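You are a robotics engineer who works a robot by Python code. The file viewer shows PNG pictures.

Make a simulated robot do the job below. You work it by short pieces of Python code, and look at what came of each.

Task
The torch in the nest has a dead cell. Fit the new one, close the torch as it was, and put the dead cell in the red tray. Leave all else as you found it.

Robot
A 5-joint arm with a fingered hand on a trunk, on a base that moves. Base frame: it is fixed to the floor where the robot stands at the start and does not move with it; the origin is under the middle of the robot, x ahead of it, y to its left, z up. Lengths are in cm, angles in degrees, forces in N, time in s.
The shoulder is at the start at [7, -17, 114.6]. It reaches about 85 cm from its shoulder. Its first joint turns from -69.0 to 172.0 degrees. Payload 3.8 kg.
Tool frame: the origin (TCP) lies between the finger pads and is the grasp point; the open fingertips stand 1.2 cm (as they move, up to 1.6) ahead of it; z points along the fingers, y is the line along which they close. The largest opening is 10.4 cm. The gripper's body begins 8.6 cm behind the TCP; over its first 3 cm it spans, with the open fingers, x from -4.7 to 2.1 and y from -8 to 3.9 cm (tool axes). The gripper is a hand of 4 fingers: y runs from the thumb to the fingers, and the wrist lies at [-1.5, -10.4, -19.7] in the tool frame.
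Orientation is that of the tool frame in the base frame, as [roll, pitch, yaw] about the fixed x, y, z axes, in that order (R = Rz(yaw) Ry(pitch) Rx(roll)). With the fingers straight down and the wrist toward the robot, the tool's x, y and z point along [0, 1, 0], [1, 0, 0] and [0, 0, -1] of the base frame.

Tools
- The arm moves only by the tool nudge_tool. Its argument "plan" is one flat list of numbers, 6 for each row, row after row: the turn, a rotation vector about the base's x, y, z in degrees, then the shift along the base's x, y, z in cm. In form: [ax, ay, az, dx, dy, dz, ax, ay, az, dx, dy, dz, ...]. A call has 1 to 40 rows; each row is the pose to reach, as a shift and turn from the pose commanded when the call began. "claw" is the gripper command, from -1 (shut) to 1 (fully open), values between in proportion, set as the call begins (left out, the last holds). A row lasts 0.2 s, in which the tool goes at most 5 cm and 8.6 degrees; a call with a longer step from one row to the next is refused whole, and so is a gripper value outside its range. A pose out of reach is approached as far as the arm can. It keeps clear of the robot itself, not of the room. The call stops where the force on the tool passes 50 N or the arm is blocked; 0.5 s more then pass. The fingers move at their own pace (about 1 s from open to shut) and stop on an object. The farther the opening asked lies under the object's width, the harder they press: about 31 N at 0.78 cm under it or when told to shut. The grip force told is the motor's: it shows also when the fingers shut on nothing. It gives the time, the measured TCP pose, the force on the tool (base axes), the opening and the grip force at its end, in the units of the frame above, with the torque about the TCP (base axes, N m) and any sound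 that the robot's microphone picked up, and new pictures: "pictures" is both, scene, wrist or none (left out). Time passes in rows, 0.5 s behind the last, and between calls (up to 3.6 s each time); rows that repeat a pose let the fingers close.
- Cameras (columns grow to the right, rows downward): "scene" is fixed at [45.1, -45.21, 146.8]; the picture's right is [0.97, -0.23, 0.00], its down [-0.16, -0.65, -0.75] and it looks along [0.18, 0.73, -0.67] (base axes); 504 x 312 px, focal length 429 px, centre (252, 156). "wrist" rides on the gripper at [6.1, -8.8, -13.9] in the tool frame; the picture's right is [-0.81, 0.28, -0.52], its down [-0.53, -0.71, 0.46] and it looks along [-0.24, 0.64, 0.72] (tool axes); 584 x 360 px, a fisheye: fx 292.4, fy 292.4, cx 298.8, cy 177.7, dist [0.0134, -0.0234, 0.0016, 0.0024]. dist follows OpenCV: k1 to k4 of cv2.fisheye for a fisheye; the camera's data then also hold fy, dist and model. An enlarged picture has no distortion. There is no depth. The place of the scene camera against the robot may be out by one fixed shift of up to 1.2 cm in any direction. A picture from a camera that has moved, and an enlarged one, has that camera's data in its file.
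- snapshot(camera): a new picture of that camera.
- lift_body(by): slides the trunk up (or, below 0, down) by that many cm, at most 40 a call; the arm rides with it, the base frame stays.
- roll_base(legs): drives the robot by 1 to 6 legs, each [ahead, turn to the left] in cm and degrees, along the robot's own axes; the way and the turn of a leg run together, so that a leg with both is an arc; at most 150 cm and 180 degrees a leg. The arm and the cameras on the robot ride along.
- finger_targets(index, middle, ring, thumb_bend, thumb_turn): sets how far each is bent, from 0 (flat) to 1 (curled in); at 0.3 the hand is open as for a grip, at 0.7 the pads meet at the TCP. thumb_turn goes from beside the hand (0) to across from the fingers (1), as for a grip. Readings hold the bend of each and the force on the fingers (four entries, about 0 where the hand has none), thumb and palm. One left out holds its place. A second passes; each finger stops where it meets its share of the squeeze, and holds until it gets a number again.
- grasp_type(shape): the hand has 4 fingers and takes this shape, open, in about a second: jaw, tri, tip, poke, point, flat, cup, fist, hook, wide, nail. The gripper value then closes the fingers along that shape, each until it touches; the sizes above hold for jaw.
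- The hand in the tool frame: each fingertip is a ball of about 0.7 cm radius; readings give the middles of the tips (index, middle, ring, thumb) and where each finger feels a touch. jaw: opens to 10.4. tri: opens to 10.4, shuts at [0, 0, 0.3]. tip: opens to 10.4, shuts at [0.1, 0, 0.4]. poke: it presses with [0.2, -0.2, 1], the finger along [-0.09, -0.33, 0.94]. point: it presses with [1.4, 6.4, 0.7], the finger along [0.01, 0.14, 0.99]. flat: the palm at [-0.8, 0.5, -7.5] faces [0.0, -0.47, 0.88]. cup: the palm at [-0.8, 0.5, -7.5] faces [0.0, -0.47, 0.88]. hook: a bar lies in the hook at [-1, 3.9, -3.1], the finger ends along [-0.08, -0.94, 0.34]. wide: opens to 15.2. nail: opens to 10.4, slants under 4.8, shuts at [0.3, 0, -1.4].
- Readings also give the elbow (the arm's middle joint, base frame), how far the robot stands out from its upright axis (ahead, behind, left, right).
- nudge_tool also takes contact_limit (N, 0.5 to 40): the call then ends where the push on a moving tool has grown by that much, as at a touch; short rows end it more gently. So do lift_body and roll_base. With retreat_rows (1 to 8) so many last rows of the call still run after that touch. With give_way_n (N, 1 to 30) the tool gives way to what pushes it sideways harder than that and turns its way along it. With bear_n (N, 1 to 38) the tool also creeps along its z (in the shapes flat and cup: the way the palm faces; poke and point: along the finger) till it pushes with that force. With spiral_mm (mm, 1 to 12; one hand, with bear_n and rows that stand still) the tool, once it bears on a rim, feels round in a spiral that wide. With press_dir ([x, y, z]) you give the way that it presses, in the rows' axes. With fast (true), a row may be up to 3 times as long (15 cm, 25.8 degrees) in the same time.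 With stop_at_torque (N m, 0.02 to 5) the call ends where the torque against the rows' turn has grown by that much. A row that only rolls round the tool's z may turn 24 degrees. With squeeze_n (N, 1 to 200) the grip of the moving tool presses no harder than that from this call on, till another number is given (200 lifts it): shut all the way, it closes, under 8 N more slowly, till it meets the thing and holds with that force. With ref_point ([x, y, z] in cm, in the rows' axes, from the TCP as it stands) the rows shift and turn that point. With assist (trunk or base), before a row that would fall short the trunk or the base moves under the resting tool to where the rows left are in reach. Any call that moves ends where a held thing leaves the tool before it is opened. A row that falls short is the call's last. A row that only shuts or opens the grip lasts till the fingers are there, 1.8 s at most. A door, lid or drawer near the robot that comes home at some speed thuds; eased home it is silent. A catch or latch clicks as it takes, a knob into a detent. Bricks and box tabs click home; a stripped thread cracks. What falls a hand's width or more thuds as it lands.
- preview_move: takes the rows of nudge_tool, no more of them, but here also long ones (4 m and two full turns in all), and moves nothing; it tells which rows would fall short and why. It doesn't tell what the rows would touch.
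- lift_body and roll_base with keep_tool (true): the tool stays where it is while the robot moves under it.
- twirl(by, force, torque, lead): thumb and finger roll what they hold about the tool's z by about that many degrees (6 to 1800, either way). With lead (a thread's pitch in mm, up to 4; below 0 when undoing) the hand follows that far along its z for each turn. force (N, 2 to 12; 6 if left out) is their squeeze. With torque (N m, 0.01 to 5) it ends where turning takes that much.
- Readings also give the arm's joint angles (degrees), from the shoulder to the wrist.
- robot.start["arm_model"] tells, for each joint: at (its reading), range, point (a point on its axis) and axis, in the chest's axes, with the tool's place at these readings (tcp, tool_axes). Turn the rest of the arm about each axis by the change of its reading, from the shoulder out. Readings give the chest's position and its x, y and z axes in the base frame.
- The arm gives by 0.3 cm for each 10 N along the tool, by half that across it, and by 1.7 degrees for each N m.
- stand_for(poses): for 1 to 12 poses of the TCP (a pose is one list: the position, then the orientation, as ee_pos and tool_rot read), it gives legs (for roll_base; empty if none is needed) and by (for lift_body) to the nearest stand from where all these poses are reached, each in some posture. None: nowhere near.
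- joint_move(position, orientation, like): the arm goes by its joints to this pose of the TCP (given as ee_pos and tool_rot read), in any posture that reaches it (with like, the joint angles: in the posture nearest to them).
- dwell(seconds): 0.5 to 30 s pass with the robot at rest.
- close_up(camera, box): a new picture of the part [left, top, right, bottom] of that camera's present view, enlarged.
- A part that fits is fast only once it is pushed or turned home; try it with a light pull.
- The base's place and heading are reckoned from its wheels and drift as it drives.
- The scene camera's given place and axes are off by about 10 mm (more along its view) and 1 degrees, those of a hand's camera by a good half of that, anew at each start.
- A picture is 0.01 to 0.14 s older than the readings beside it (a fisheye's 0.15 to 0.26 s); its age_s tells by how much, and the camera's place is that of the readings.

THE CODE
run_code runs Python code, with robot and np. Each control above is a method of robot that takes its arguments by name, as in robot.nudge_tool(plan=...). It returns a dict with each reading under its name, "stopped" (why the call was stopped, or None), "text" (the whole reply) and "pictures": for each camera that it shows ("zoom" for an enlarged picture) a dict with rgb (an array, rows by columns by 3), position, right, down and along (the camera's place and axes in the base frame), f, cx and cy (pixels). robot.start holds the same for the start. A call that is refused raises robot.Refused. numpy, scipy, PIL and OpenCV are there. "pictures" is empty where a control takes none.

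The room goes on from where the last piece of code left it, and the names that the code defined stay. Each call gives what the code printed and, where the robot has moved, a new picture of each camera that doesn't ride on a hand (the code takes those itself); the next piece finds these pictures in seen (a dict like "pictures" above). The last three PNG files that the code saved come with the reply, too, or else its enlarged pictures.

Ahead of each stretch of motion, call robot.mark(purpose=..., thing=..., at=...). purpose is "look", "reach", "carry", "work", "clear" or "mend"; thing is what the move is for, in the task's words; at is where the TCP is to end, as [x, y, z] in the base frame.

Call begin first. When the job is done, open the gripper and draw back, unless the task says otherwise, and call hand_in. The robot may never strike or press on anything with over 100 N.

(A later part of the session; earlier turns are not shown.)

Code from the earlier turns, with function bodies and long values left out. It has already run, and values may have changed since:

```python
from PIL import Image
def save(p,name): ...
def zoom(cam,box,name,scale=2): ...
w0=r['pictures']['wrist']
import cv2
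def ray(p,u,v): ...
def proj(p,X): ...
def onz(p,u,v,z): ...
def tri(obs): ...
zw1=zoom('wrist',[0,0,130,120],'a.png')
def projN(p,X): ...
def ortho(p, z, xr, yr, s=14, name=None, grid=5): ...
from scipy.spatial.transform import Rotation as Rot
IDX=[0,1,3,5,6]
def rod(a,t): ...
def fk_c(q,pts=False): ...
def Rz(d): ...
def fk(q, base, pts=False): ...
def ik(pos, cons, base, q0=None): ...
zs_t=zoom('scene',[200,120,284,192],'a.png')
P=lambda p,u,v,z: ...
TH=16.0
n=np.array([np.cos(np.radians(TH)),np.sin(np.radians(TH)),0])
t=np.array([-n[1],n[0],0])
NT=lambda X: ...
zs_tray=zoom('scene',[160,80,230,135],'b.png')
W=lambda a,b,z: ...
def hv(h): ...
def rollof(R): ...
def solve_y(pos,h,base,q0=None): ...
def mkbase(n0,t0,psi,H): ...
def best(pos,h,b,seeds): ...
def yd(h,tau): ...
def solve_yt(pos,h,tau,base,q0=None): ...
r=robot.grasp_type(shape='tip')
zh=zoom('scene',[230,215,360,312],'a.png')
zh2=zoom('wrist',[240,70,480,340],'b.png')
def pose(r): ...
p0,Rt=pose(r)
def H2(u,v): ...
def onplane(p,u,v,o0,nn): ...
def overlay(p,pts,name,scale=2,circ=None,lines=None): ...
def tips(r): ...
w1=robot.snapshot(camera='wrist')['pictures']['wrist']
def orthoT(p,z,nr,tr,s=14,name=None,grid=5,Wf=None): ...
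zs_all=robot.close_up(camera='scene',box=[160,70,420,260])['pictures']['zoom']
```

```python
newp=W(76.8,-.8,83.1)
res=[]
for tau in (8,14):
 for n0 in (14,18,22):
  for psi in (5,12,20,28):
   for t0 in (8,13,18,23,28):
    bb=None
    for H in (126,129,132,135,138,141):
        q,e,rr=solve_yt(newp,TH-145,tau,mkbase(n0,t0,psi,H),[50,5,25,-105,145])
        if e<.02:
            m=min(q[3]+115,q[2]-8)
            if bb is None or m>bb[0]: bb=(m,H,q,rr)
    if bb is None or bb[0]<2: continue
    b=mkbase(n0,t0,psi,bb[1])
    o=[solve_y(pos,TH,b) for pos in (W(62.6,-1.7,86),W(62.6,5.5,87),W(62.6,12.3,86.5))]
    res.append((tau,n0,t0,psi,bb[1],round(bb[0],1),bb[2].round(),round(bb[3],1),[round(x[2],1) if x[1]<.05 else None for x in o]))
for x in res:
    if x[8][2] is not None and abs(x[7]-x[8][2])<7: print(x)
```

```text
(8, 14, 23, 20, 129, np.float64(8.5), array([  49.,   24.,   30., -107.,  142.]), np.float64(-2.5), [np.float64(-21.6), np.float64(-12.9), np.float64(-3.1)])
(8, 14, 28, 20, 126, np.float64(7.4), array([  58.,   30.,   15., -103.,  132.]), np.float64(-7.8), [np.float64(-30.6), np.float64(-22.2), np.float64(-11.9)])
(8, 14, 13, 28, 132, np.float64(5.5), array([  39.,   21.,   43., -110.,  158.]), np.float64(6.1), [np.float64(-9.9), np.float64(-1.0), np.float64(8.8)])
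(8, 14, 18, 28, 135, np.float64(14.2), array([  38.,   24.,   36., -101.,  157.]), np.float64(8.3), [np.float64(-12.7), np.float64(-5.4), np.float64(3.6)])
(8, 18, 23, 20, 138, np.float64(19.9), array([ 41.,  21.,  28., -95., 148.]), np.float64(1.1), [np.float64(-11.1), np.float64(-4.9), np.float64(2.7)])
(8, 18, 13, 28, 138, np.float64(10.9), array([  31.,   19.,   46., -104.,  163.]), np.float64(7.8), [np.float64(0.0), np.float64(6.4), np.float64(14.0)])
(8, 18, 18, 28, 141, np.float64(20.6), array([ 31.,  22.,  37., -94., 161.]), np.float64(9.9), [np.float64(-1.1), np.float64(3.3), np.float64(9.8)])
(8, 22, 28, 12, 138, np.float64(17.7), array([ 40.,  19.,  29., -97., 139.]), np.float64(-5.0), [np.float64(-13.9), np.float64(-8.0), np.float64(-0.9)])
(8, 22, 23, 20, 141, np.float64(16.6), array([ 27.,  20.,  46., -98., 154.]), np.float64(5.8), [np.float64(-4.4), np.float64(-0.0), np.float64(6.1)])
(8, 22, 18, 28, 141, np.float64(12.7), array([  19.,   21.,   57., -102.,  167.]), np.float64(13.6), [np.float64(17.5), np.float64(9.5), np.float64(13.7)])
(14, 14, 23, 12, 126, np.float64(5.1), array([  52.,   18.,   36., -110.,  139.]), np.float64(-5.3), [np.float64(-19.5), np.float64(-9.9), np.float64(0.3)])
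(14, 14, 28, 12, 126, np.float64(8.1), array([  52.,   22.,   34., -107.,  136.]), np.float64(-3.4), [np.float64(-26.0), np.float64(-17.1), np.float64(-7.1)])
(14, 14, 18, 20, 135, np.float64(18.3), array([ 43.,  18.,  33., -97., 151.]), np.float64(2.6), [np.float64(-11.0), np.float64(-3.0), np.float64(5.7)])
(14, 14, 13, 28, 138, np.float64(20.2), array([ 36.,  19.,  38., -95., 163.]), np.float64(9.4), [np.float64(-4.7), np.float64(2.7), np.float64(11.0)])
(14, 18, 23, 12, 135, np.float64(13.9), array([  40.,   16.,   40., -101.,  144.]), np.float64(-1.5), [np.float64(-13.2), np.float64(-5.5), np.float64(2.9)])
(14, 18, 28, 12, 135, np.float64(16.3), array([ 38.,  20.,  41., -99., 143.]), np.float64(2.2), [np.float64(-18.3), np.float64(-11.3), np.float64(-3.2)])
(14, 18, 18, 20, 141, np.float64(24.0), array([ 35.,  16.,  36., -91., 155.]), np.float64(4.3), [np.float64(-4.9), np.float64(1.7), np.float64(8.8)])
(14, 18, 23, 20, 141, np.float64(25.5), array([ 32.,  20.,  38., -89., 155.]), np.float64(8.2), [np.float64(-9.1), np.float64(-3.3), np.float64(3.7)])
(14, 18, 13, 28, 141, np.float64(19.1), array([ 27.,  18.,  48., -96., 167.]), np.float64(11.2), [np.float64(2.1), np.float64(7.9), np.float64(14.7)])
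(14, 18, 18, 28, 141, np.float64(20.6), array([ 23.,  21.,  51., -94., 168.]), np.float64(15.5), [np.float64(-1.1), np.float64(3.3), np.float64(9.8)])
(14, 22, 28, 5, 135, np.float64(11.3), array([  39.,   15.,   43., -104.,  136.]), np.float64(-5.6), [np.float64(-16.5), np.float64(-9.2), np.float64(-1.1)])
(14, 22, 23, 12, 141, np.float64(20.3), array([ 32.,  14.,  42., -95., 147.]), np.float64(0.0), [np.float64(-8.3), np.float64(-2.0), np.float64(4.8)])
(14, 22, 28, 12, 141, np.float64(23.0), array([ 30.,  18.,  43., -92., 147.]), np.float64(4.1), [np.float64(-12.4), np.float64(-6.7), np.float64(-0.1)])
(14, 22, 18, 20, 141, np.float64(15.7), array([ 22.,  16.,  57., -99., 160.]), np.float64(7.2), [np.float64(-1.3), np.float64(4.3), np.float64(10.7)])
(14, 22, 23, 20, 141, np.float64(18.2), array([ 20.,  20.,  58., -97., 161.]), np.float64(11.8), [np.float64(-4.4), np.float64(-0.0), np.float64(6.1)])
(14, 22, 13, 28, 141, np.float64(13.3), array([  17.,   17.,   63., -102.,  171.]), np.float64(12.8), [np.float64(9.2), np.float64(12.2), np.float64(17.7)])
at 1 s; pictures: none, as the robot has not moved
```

```python
zb=zoom('wrist',[0,140,230,360],'a.png')
for z in (10,20,30,40,60): print(z,onz(w0,45,354,z))
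def solve_roll(pos,roll,base,q0=None,tau=0):
    q,e=ik(pos,lambda R:[R[2,0]-np.sin(np.radians(roll)),R[2,1]+np.sin(np.radians(tau))],base,q0); p,R=fk(q,base)
    return q,e,np.degrees(np.arctan2(R[1,1],R[0,1]))-TH
for st in [(18,23,20),(18,21,22),(17,22,22),(18,19,26)]:
  for H in (130,134,138,142):
    b=mkbase(*st,H); o=[]
    for nm,pos in [('ring',W(62.6,-1.7,86)),('hold',W(73.4,-15.8,85)),('shell',W(62.6,5.5,87)),('rest',W(82,8.6,83)),('seat',W(62.6,12.3,86.5)),('seatup',W(62.6,12.3,91)),('tray',W(61.9,30,84))]:
        q,e,rr=solve_y(pos,TH,b); o.append('%s %.1f%s'%(nm,rr,'X%.1f'%e if e>.05 else ''))
    q,e,rr=solve_yt(newp,TH-145,8,b,[50,5,25,-105,145]); o.append('pick %.1f X%.1f %s'%(rr,e,q.round()))
    print(st,H,' | '.join(o))
```

```text
10 [24.09 11.21 10.  ]
20 [26.63  9.1  20.  ]
30 [29.17  6.99 30.  ]
40 [31.7   4.88 40.  ]
60 [36.77  0.65 60.  ]
(18, 23, 20) 130 ring -18.5 | hold -35.4 | shell -10.4 | rest -9.4 | seat -0.7 | seatup -2.8 | tray 23.1 | pick 6.5 X0.5 [  32.   23.   58. -115.  151.]
(18, 23, 20) 134 ring -14.4 | hold -31.6 | shell -7.5 | rest -8.0 | seat 1.1 | seatup -0.9 | tray 22.4 | pick 5.0 X0.0 [  33.   22.   49. -108.  151.]
(18, 23, 20) 138 ring -11.1 | hold -28.3 | shell -4.9 | rest -6.6 | seat 2.7 | seatup 0.9 | tray 21.9 | pick 1.1 X0.0 [ 41.  21.  28. -95. 148.]
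(18, 23, 20) 142 ring -8.6 | hold -25.5 | shell -2.8 | rest -5.3 | seat 3.9 | seatup 2.5 | tray 21.4 | pick 1.3 X1.5 [ 42.  20.  18. -85. 149.]
(18, 21, 22) 130 ring -16.6 | hold -34.7 | shell -8.4 | rest -8.4 | seat 1.5 | seatup -0.7 | tray 25.2 | pick 8.1 X1.0 [  31.   23.   59. -115.  154.]
(18, 21, 22) 134 ring -12.4 | hold -30.7 | shell -5.3 | rest -6.9 | seat 3.3 | seatup 1.3 | tray 24.5 | pick 7.0 X0.0 [  31.   22.   53. -110.  154.]
(18, 21, 22) 138 ring -8.9 | hold -27.2 | shell -2.7 | rest -5.5 | seat 4.9 | seatup 3.1 | tray 23.9 | pick 4.4 X0.0 [ 35.  21.  37. -99. 153.]
(18, 21, 22) 142 ring -6.3 | hold -24.2 | shell -0.6 | rest -4.2 | seat 6.1 | seatup 4.7 | tray 23.5 | pick 1.9 X1.0 [ 42.  20.  17. -85. 151.]
(17, 22, 22) 130 ring -18.6 | hold -35.6 | shell -10.4 | rest -9.6 | seat -0.5 | seatup -2.9 | tray 23.7 | pick 8.2 X0.2 [  32.   24.   58. -115.  153.]
(17, 22, 22) 134 ring -14.4 | hold -31.7 | shell -7.3 | rest -8.1 | seat 1.4 | seatup -0.8 | tray 23.1 | pick 6.5 X0.0 [  34.   23.   48. -107.  153.]
(17, 22, 22) 138 ring -10.8 | hold -28.2 | shell -4.6 | rest -6.6 | seat 3.1 | seatup 1.2 | tray 22.7 | pick 1.7 X0.0 [ 42.  22.  24. -93. 149.]
(17, 22, 22) 142 ring -8.1 | hold -25.3 | shell -2.3 | rest -5.3 | seat 4.5 | seatup 2.9 | tray 22.3 | pick 2.9 X1.6 [ 42.  21.  18. -84. 151.]
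(18, 19, 26) 130 ring -15.1 | hold -35.1 | shell -6.9 | rest -8.7 | seat 3.1 | seatup 0.5 | tray 27.3 | pick 13.2 X1.6 [  27.   24.   64. -115.  160.]
(18, 19, 26) 134 ring -9.9 | hold -30.5 | shell -3.3 | rest -6.9 | seat 5.4 | seatup 2.9 | tray 26.7 | pick 12.0 X0.0 [  26.   23.   59. -111.  161.]
(18, 19, 26) 138 ring -5.6 | hold -26.4 | shell -0.2 | rest -5.3 | seat 7.2 | seatup 5.1 | tray 26.3 | pick 9.8 X0.0 [  29.   22.   47. -102.  160.]
(18, 19, 26) 142 ring -2.8 | hold -23.0 | shell 2.2 | rest -3.7 | seat 8.7 | seatup 7.0 | tray 26.0 | pick 4.3 X0.0 [ 41.  21.  16. -85. 155.]
at 1 s; pictures: a.png
```

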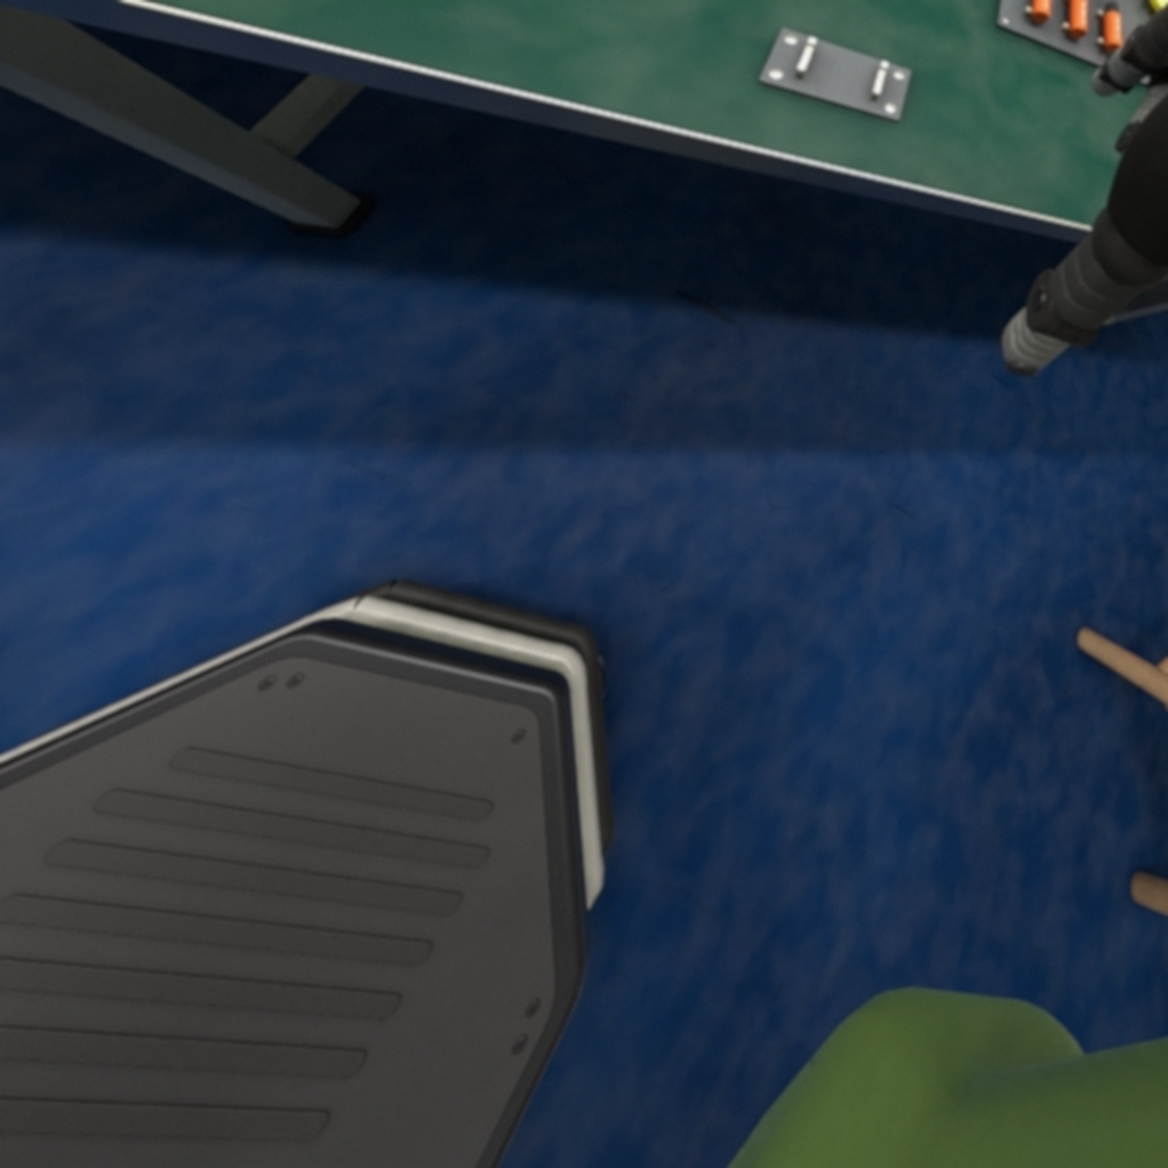

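```python
VIEWS={}
def grab(tag,boxes,cam='wrist'):
    out=[]
    for b in boxes:
        out.append(robot.close_up(camera=cam,box=b)['pictures']['zoom'])
    VIEWS[tag]=out; return out
def show(p,name,scale=2):
    im=Image.fromarray(p['rgb']); im.resize((int(im.width*scale),int(im.height*scale)),Image.LANCZOS).save(name)
def rd(r): 
    print('stopped:',r['stopped']); 
    p,R=pose(r)
    print('t',r['t'],'NT',NT(p),'rot',r['tool_rot'],'yaw %.1f roll %.1f tilt %.1f'%(np.degrees(np.arctan2(R[1,1],R[0,1]))-TH,rollof(R),-np.degrees(np.arcsin(R[2,1]))))
    F=np.array(r['wrist_force']); print('F(ntz)',NT(F),'tq',NT(np.array(r['torque'])),'w',r['grip_width'],'gf',r['grip_force'],'ff',r['finger forces'])
    print('q',r['joint angles'],'chest',r['chest position'],'base',r['robot x, y, heading']); print('tips',r['fingertips'])
    known=('t:','ee_pos','tool_rot','wrist_force','torque','grip_','shape','bend','finger forces','fingertips','joint angles','elbow','trunk travel','robot x','stands out','chest')
    for l in r['text'].split('\n'):
        if l and not l.startswith(known): print('  >',l)
RD={'v0':r}
grab('v0',[[0,0,130,130],[110,0,240,130],[120,110,230,220],[240,40,370,170]])
robot.mark(purpose='reach',thing='front ring of the torch',at=list(W(62.6,-1.7,86)))
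r=robot.lift_body(by=23.4); rd(r); RD['v1']=r
w=robot.snapshot(camera='wrist')['pictures']['wrist']; show(w,'a.png'); FULL={'v0':w1,'v1':w}
```

```text
stopped: None
t 4.3 NT [ 51.31 -30.9  117.29] rot [-180.0, 0.0, 90.0] yaw -16.0 roll 0.0 tilt 0.0
F(ntz) [-0.32 -0.01  0.  ] tq [-0.01 -0.02  0.01] w 10.39 gf 0.1 ff [0.1, 0.1, 0.0, 0.1, 0.0, 0.0]
q [39.9, 0.0, 0.0, 111.2, 0.0, -114.1, 0.0] chest [0.04, -0.01, 137.8] base [0.03, -0.15, 0.1]
tips [[-0.01, 5.79, 0.2], [-0.89, -0.48, -4.7], [-2.51, -0.72, -5.5], [0.0, -5.95, 0.17]]
at 4 s; pictures: scene, a.png
```

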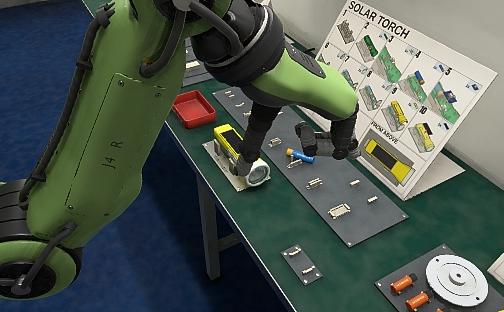

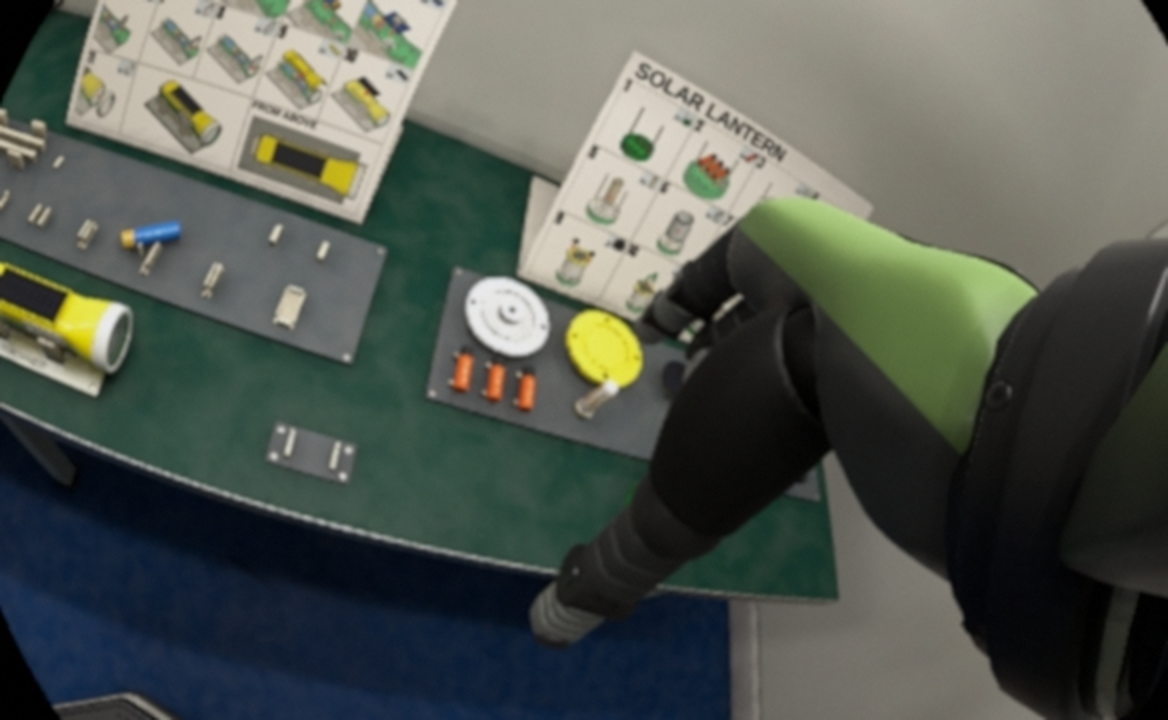

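```python
grab('v1',[[0,100,110,210],[100,90,210,200],[110,180,200,270],[200,110,310,220],[20,0,220,120]])
zh3=zoom('scene',[230,70,380,180],'a.png')
overlay(zh3,[pose(r)[0]],'b.png',circ=[(X,.7) for X in tips(r)])
show(VIEWS['v1'][0],'c.png')
```

```text
at 4 s; pictures: a.png, b.png, c.png
```

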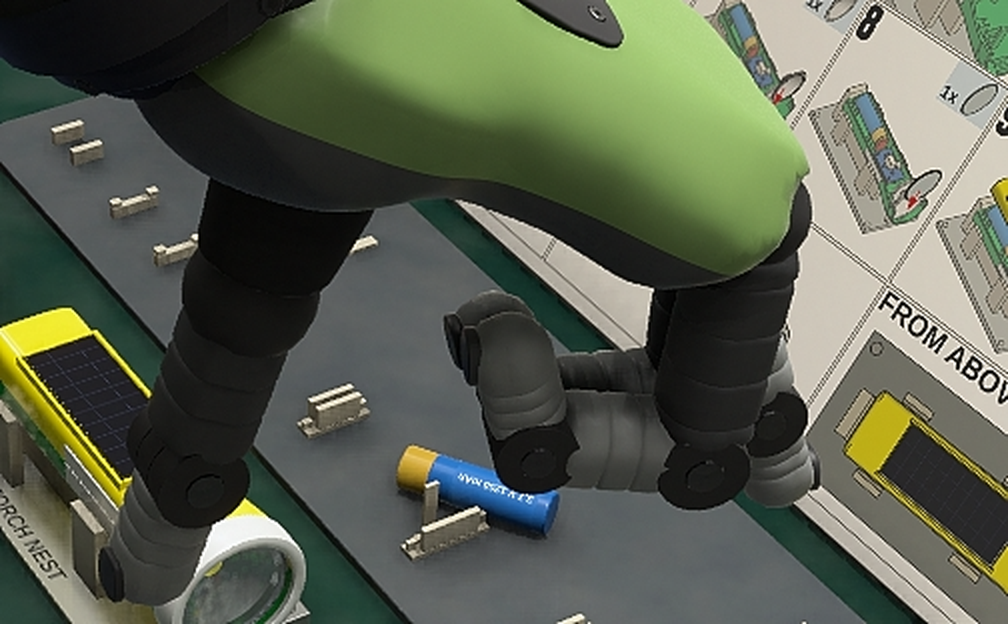

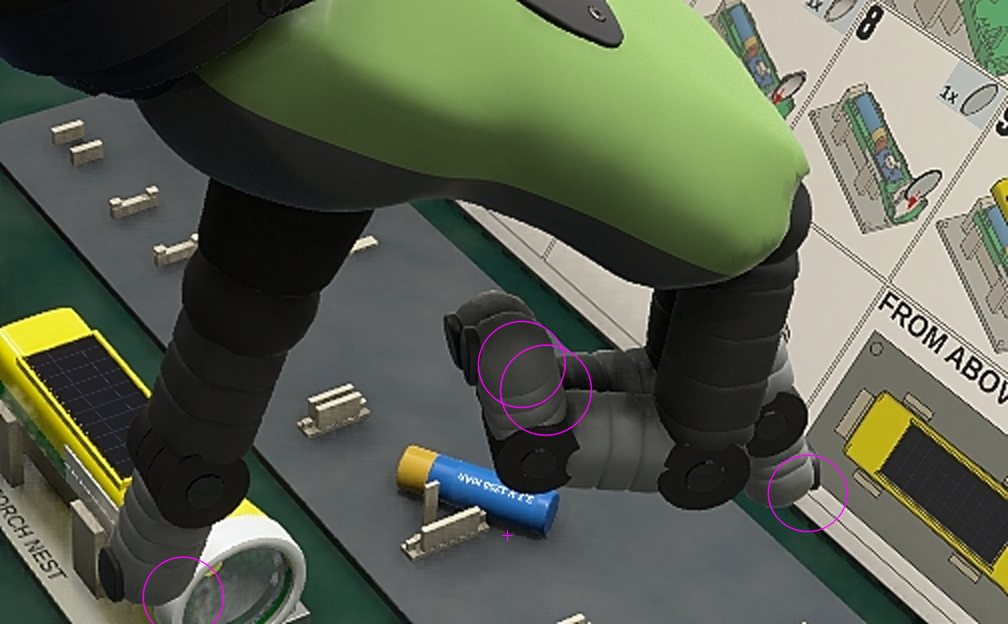

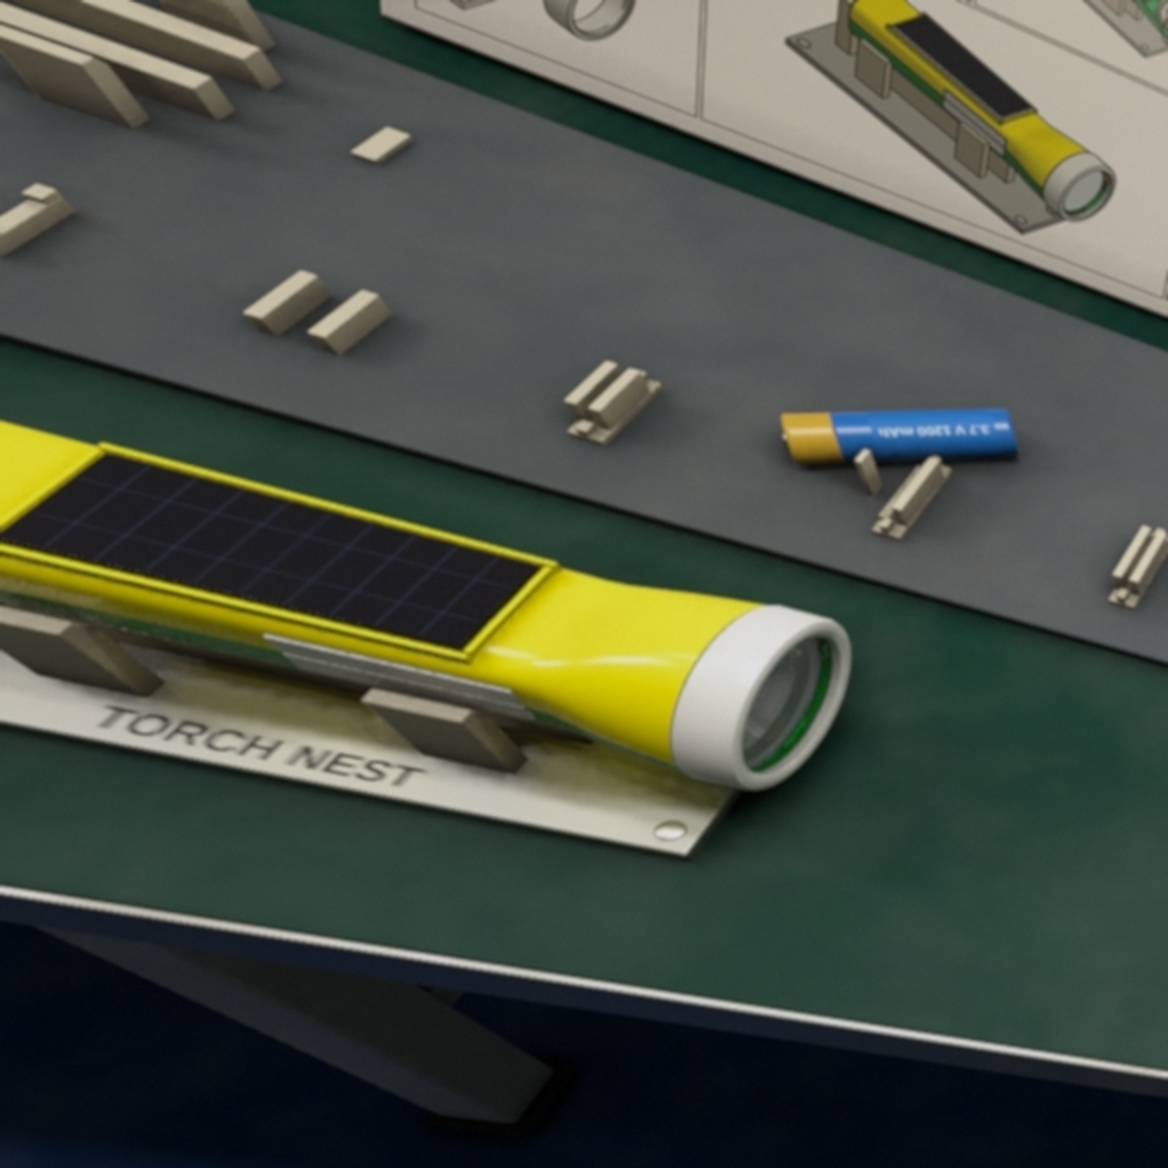

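```python
A=VIEWS['v1'][0]
for nm,a,b in [('nest screw',(353,1078),(670,831)),('nest corner',(368,1099),(688,853)),('panel FL(near)',(62,801),(461,647)),('panel FR(far)',(182,766),(539,570)),('post top',(568,819),(861,453))]:
    X,e=tri([(zw1,*H2(*a)),(A,*H2(*b))]); print(nm,NT(X),e)
print(NT(P(zs_t,475,592,82)))
b=W(18,21.5,0); print(b,np.degrees(np.arctan2(b[1],b[0])),np.linalg.norm(b))
```

```text
nest screw [61.1  -1.04 79.68] [0.13, 0.13]
nest corner [60.52 -1.74 79.66] [0.15, 0.15]
panel FL(near) [63.06  2.88 85.46] [0.11, 0.11]
panel FR(far) [66.01  2.93 85.35] [0.1, 0.1]
post top [75.78  0.78 81.49] [0.12, 0.12]
[59.29 -0.19 82.  ]
[11.38 25.63  0.  ] 66.0636168530301 28.040149785619906
at 4 s; pictures: none, as the robot has not moved
```

```python
b=W(18.7,22,0); a=np.degrees(np.arctan2(b[1],b[0])); d=float(np.linalg.norm(b))
r=robot.roll_base(legs=[[0,float(a)],[d,0],[0,float(36.5-a)]]); rd(r); RD['v2']=r
w=robot.snapshot(camera='wrist')['pictures']['wrist']; show(w,'a.png'); FULL['v2']=w
print(NT(np.array(r['chest position'])))
```

```text
stopped: None
t 10.8 NT [ 78.3   27.18 117.35] rot [179.9, -0.1, 126.4] yaw 20.4 roll 0.1 tilt -0.1
F(ntz) [0.26 0.55 0.1 ] tq [ 0.01  0.01 -0.01] w 10.39 gf 0.0 ff [0.0, 0.1, 0.1, 0.0, 0.1, 0.0]
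q [39.9, -0.1, 0.0, 111.3, 0.0, -114.3, 0.0] chest [12.18, 25.95, 137.88] base [11.87, 26.19, 36.4]
tips [[-0.01, 5.79, 0.2], [-0.89, -0.48, -4.7], [-2.51, -0.72, -5.5], [0.0, -5.95, 0.17]]
[ 18.86  21.59 137.88]
at 11 s; pictures: scene, a.png
```

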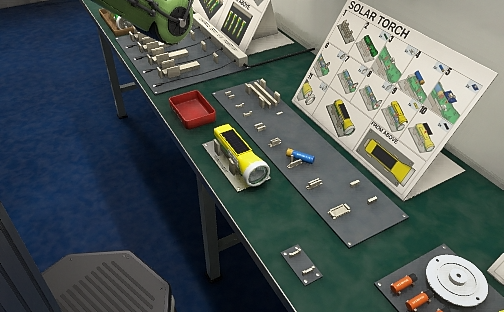

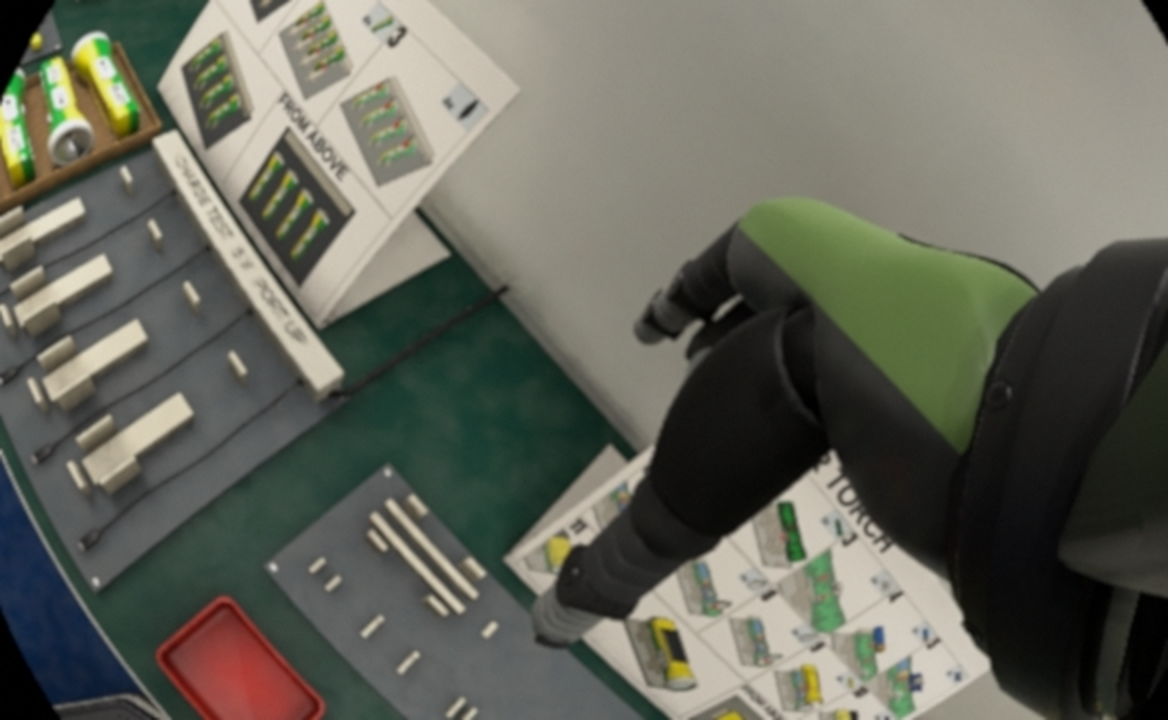

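```python
grab('v2',[[120,220,260,360],[30,240,150,360],[290,230,440,360]])
def getq(r): return np.array(r['joint angles'])[IDX]
def getbase(r):
    c=r['chest position']; ax=np.array(r['chest axes']); return (c[0],c[1],np.degrees(np.arctan2(ax[0][1],ax[0][0])),c[2])
BASE=getbase(r); print(BASE,r['chest axes'])
for k in RD:
    p,R=fk(getq(RD[k]),getbase(RD[k])); pm,Rm=pose(RD[k]); print(k,pm-p,np.degrees(Rot.from_matrix(Rm@R.T).as_rotvec()))
def rows_from(poses,start):
    p0,R0_=start; out=[]
    for p,R in poses:
        out+=list(np.degrees(Rot.from_matrix(R@R0_.T).as_rotvec()))+list(p-p0)
    return [float(x) for x in out]
def resample(path,vmax=4.0,wmax=7.0,ease=True):
    # path: dense list of (p,R); returns rows with a smooth speed profile
    s=[0]
    for (a,A),(b,B) in zip(path[:-1],path[1:]):
        s.append(s[-1]+max(np.linalg.norm(b-a)/vmax,np.degrees(Rot.from_matrix(B@A.T).magnitude())/wmax,1e-9))
    s=np.array(s); S=s[-1]
    N=max(1,int(np.ceil(S+(1.5 if ease else 0))))
    if ease and N>2:
        w=np.ones(N); w[0]=.45; w[-1]=.35
        if N>5: w[1]=.85; w[-2]=.7
    else: w=np.ones(N)
    u=np.cumsum(w)/w.sum()*S
    out=[]
    for x in u:
        i=min(np.searchsorted(s,x),len(s)-1); i=max(i,1); f=(x-s[i-1])/(s[i]-s[i-1])
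        (a,A),(b,B)=path[i-1],path[i]
        out.append((a+f*(b-a),Rot.from_rotvec(f*Rot.from_matrix(B@A.T).as_rotvec()).as_matrix()@A))
    return out
def jpath(qs,base,N=40):
    qs=np.array(qs,float)
    if len(qs)==2: Q=[qs[0]+(qs[1]-qs[0])*u for u in np.linspace(0,1,N)]
    else:
        from scipy.interpolate import PchipInterpolator
        d=np.r_[0,np.cumsum(np.linalg.norm(np.diff(qs,axis=0),axis=1)+1e-6)]
        Q=PchipInterpolator(d,qs)(np.linspace(0,d[-1],N*2))
    return [fk(q,base) for q in Q],Q
q1,e,rr=solve_y(W(62,1,103),TH,BASE,[10,15,90,-70,-20]); print(q1,e,rr)
path,Q=jpath([getq(r),q1],BASE)
print([NT(p).round(0) for p,R in path[::8]])
rows=resample(path); plan=rows_from(rows,path[0])
print(robot.preview_move(plan=plan)['text'])
```

```text
(12.18, 25.95, np.float64(36.284331743972395), 137.88) [[0.8061, 0.5918, -0.0002], [-0.5918, 0.8061, -0.0002], [0.0, 0.0003, 1.0]]
v0 [-0.04 -0.08  0.03] [0.01 0.01 0.  ]
v1 [ 0.01 -0.1  -0.03] [0.01 0.01 0.  ]
v2 [-0.03 -0.01 -0.06] [ 0.14 -0.14  0.05]
[ -16.51   39.55  143.23 -102.22   33.17] 2.5968425654171143e-14 -21.28354738550766
[array([ 78.,  27., 117.]), array([ 77.,  20., 111.]), array([ 73.,  13., 107.]), array([ 70.,   8., 104.]), array([ 66.,   4., 103.])]
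every row is in reach
fingertips at the last pose, as now bent (base frame): [[65.0, 19.5, 102.8], [58.7, 18.7, 107.7], [58.8, 17.5, 109.0], [53.6, 16.3, 102.8]]
at 11 s; pictures: scene, 044_zoom.png, 045_zoom.png, 046_zoom.png
```

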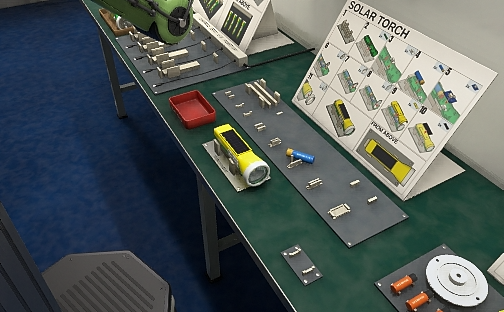

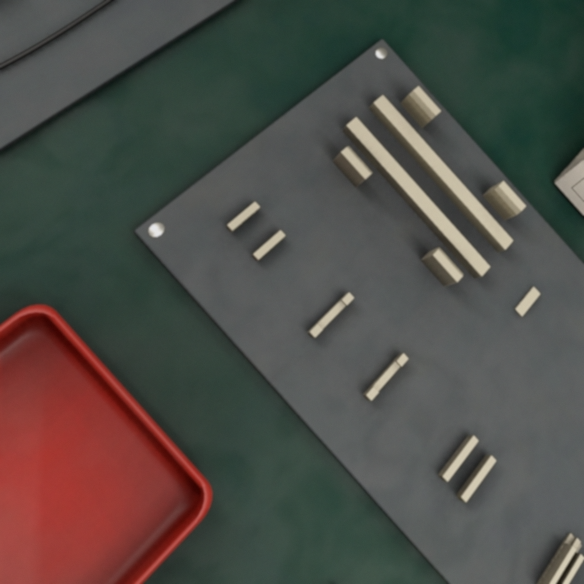

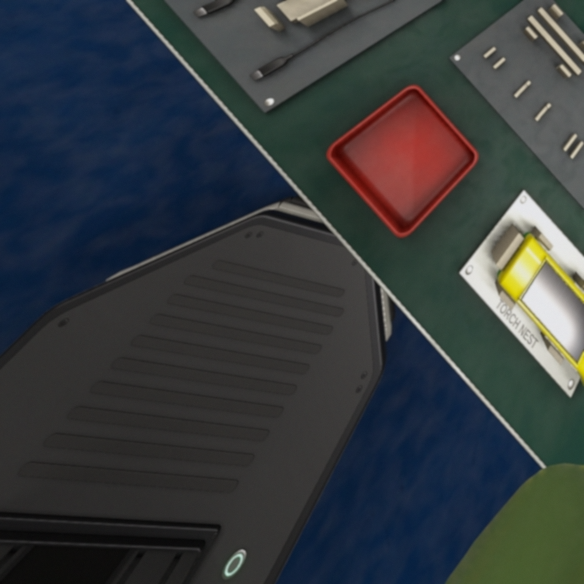

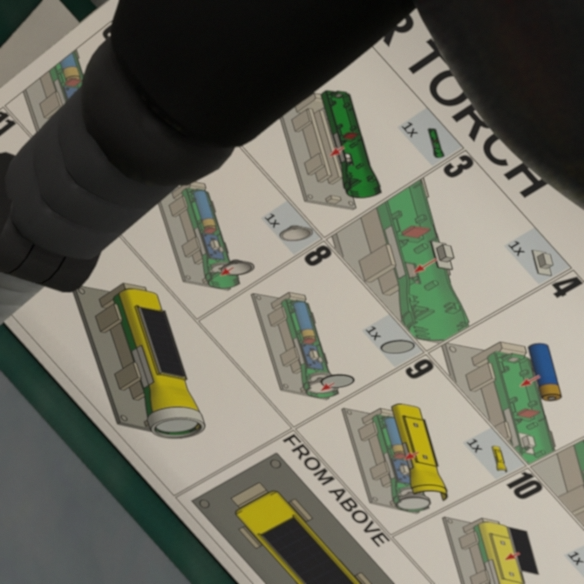

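```python
zoom('wrist',[380,275,440,335],'a.png')
zoom('wrist',[405,300,465,360],'b.png')
zoom('wrist',[365,315,425,360],'c.png')
for pos in (W(62.6,-1.7,86),W(62.6,-1.7,93),W(62.6,-1.7,98),W(63,-9,84.5)):
    print(solve_y(pos,TH,BASE,[10,15,90,-70,-20]))
```

```text
(array([-28.57,  36.36, 113.96, -57.39,  43.04]), np.float64(3.899152469025466e-14), np.float64(-9.063286651699977))
(array([-28.02,  42.12, 127.03, -74.32,  43.78]), np.float64(6.256554220385929e-13), np.float64(-15.303696780449691))
(array([-24.55,  44.27, 134.87, -87.58,  40.65]), np.float64(1.3739613395747677e-14), np.float64(-20.71234445318251))
(array([-32.67,  45.1 , 106.33, -49.29,  49.07]), np.float64(2.1849269871730584e-14), np.float64(-13.649048005324124))
at 11 s; pictures: a.png, b.png, c.png
```

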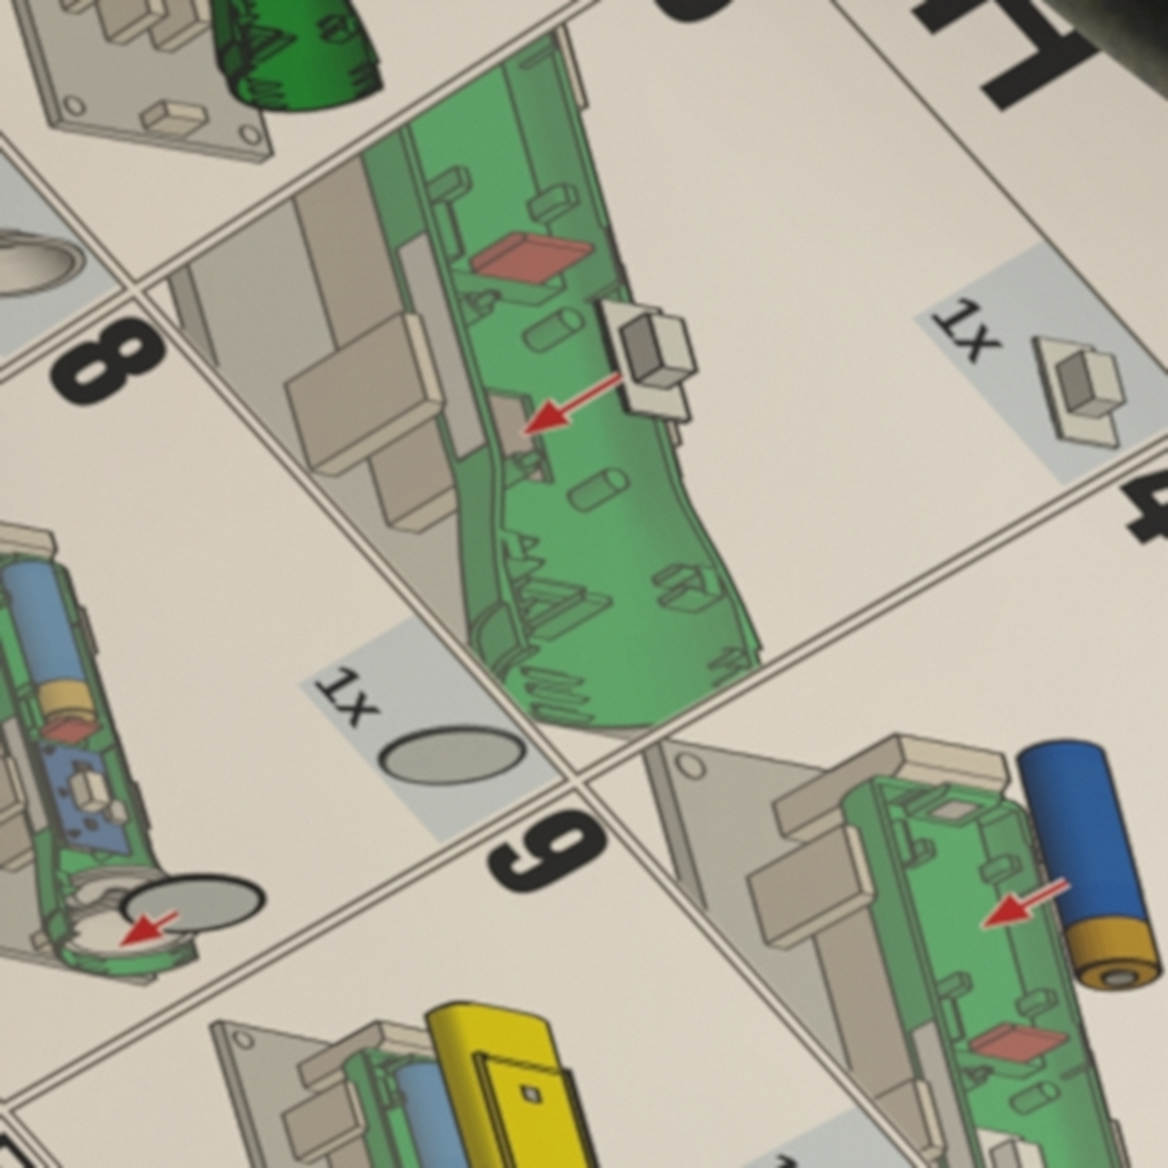

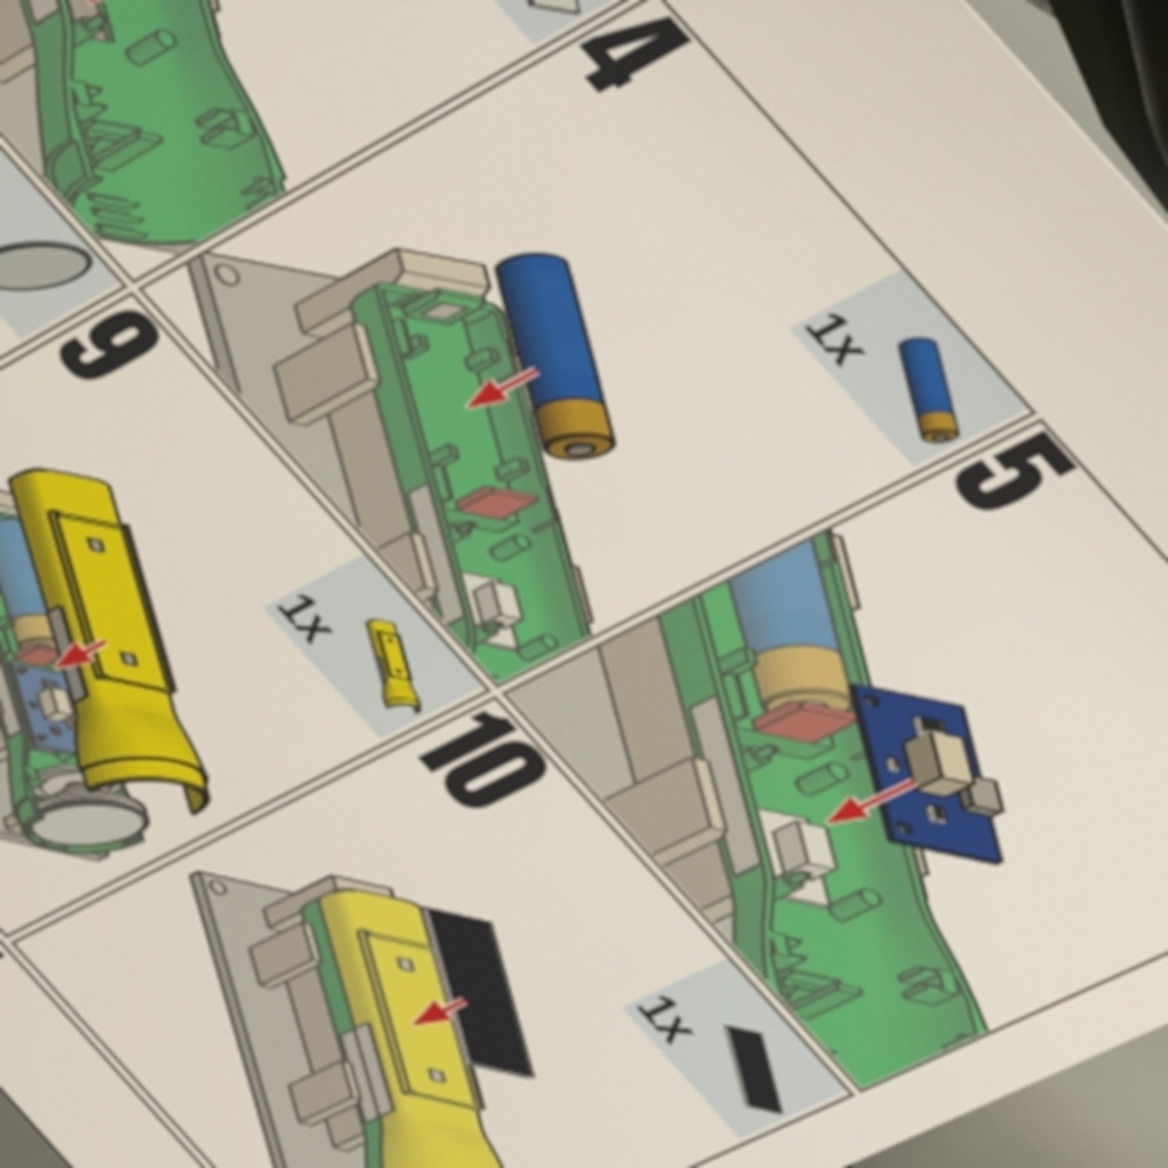

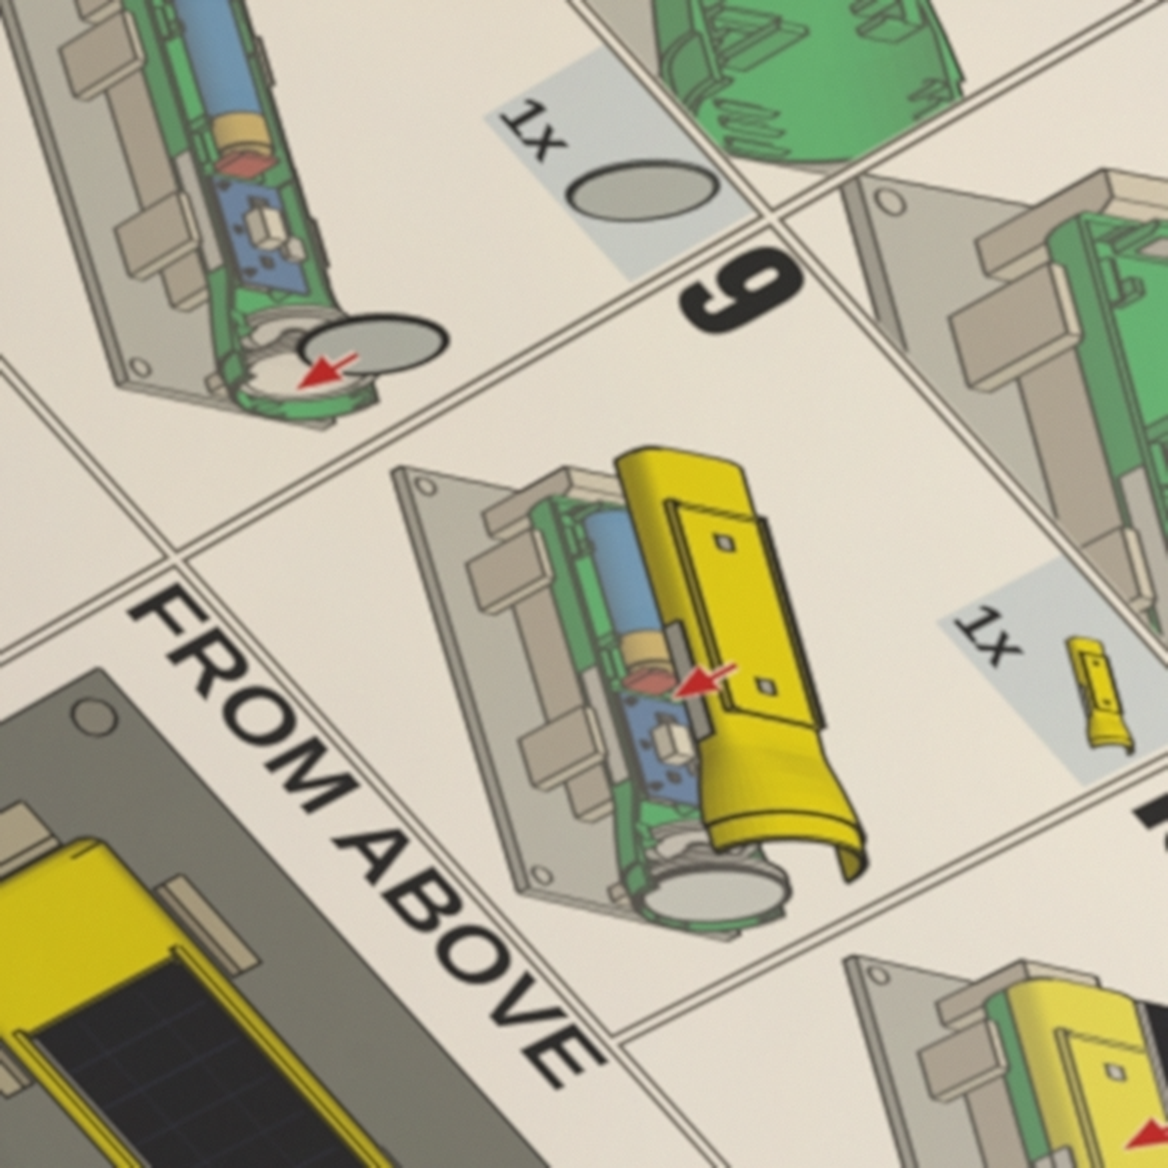

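```python
CT=Rt.T@(w1['position']-p0); CR=Rt.T@np.array([w1['right'],w1['down'],w1['along']]).T
def vcam(p,R):
    M=R@CR; d=dict(w1); d.update(position=p+R@CT,right=M[:,0],down=M[:,1],along=M[:,2]); return d
for pos in (W(68,6,104),W(66,2,100),W(63,-1,98),W(62.6,-1.7,93),W(62.6,-1.7,90)):
    q,e,rr=solve_y(pos,TH,BASE,[10,15,90,-70,-20]); c=vcam(*fk(q,BASE))
    print(NT(pos),q.round(),round(rr),[(proj(c,X)*2).round() for X in (W(62.6,-1.7,85),W(62.6,14,86),W(75.6,.9,82),W(59.3,0,81))])
```

```text
[ 68.   6. 104.] [  -0.   28.  134. -105.   23.] -15 [array([424., 668.]), array([181., 517.]), array([448., 469.]), array([350., 695.])]
[ 66.   2. 100.] [-12.  35. 133. -95.  30.] -19 [array([398., 602.]), array([129., 396.]), array([433., 386.]), array([312., 635.])]
[63. -1. 98.] [-23.  42. 135. -88.  39.] -20 [array([390., 514.]), array([125., 268.]), array([435., 305.]), array([297., 553.])]
[62.6 -1.7 93. ] [-28.  42. 127. -74.  44.] -15 [array([457., 499.]), array([144., 217.]), array([491., 276.]), array([347., 552.])]
[62.6 -1.7 90. ] [-29.  40. 122. -67.  44.] -12 [array([507., 493.]), array([156., 187.]), array([530., 259.]), array([385., 556.])]
at 11 s; pictures: none, as the robot has not moved
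```

```python
LAST=r
def run(path,vmax=4.0,wmax=7.0,ease=True,tail=0,start=None,quiet=False,**kw):
    global LAST
    rows=resample(path,vmax,wmax,ease); rows+= [rows[-1]]*tail
    assert len(rows)<=40,len(rows)
    LAST=robot.nudge_tool(plan=rows_from(rows,start or path[0]),**kw)
    if not quiet: rd(LAST)
    return LAST
def claw_for(w): return float(np.clip(2*w/10.4-1,-1,1))
q1,e,rr=solve_y(W(66,2,100),TH,BASE,[10,15,90,-70,-20])
path,Q=jpath([getq(r),q1],BASE)
r=run(path,claw=claw_for(7.6)); RD['v3']=r
print('aim',NT(path[-1][0]),rr,q1)
w=robot.snapshot(camera='wrist')['pictures']['wrist']; show(w,'a.png'); FULL['v3']=w
grab('v3',[[130,250,240,360],[30,150,160,280],[170,140,270,240],[240,120,370,340]])
show(VIEWS['v3'][0],'b.png'); show(VIEWS['v3'][1],'c.png')
```

```text
stopped: None
t 13.4 NT [66.06  1.88 99.72] rot [179.9, 18.7, 106.1] yaw 0.1 roll -18.7 tilt -0.1
F(ntz) [ 0.66  0.85 -0.1 ] tq [0.01 0.01 0.04] w 7.45 gf 0.0 ff [0.1, 0.0, 0.0, 0.0, 0.0, 0.1]
q [-11.9, 35.0, 0.0, 133.0, 0.0, -94.5, 29.7] chest [12.15, 25.82, 137.8] base [11.87, 26.19, 36.4]
tips [[0.0, 4.48, 0.43], [-0.89, -0.48, -4.7], [-2.51, -0.72, -5.5], [-0.03, -4.61, 0.3]]
  > joints allow a turn about the tool's z of: [0.0, 0.0]
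aim [ 66.   2. 100.] -18.626524594757385 [-11.82  34.84 133.1  -94.72  29.58]
at 13 s; pictures: scene, a.png, b.png, c.png
```

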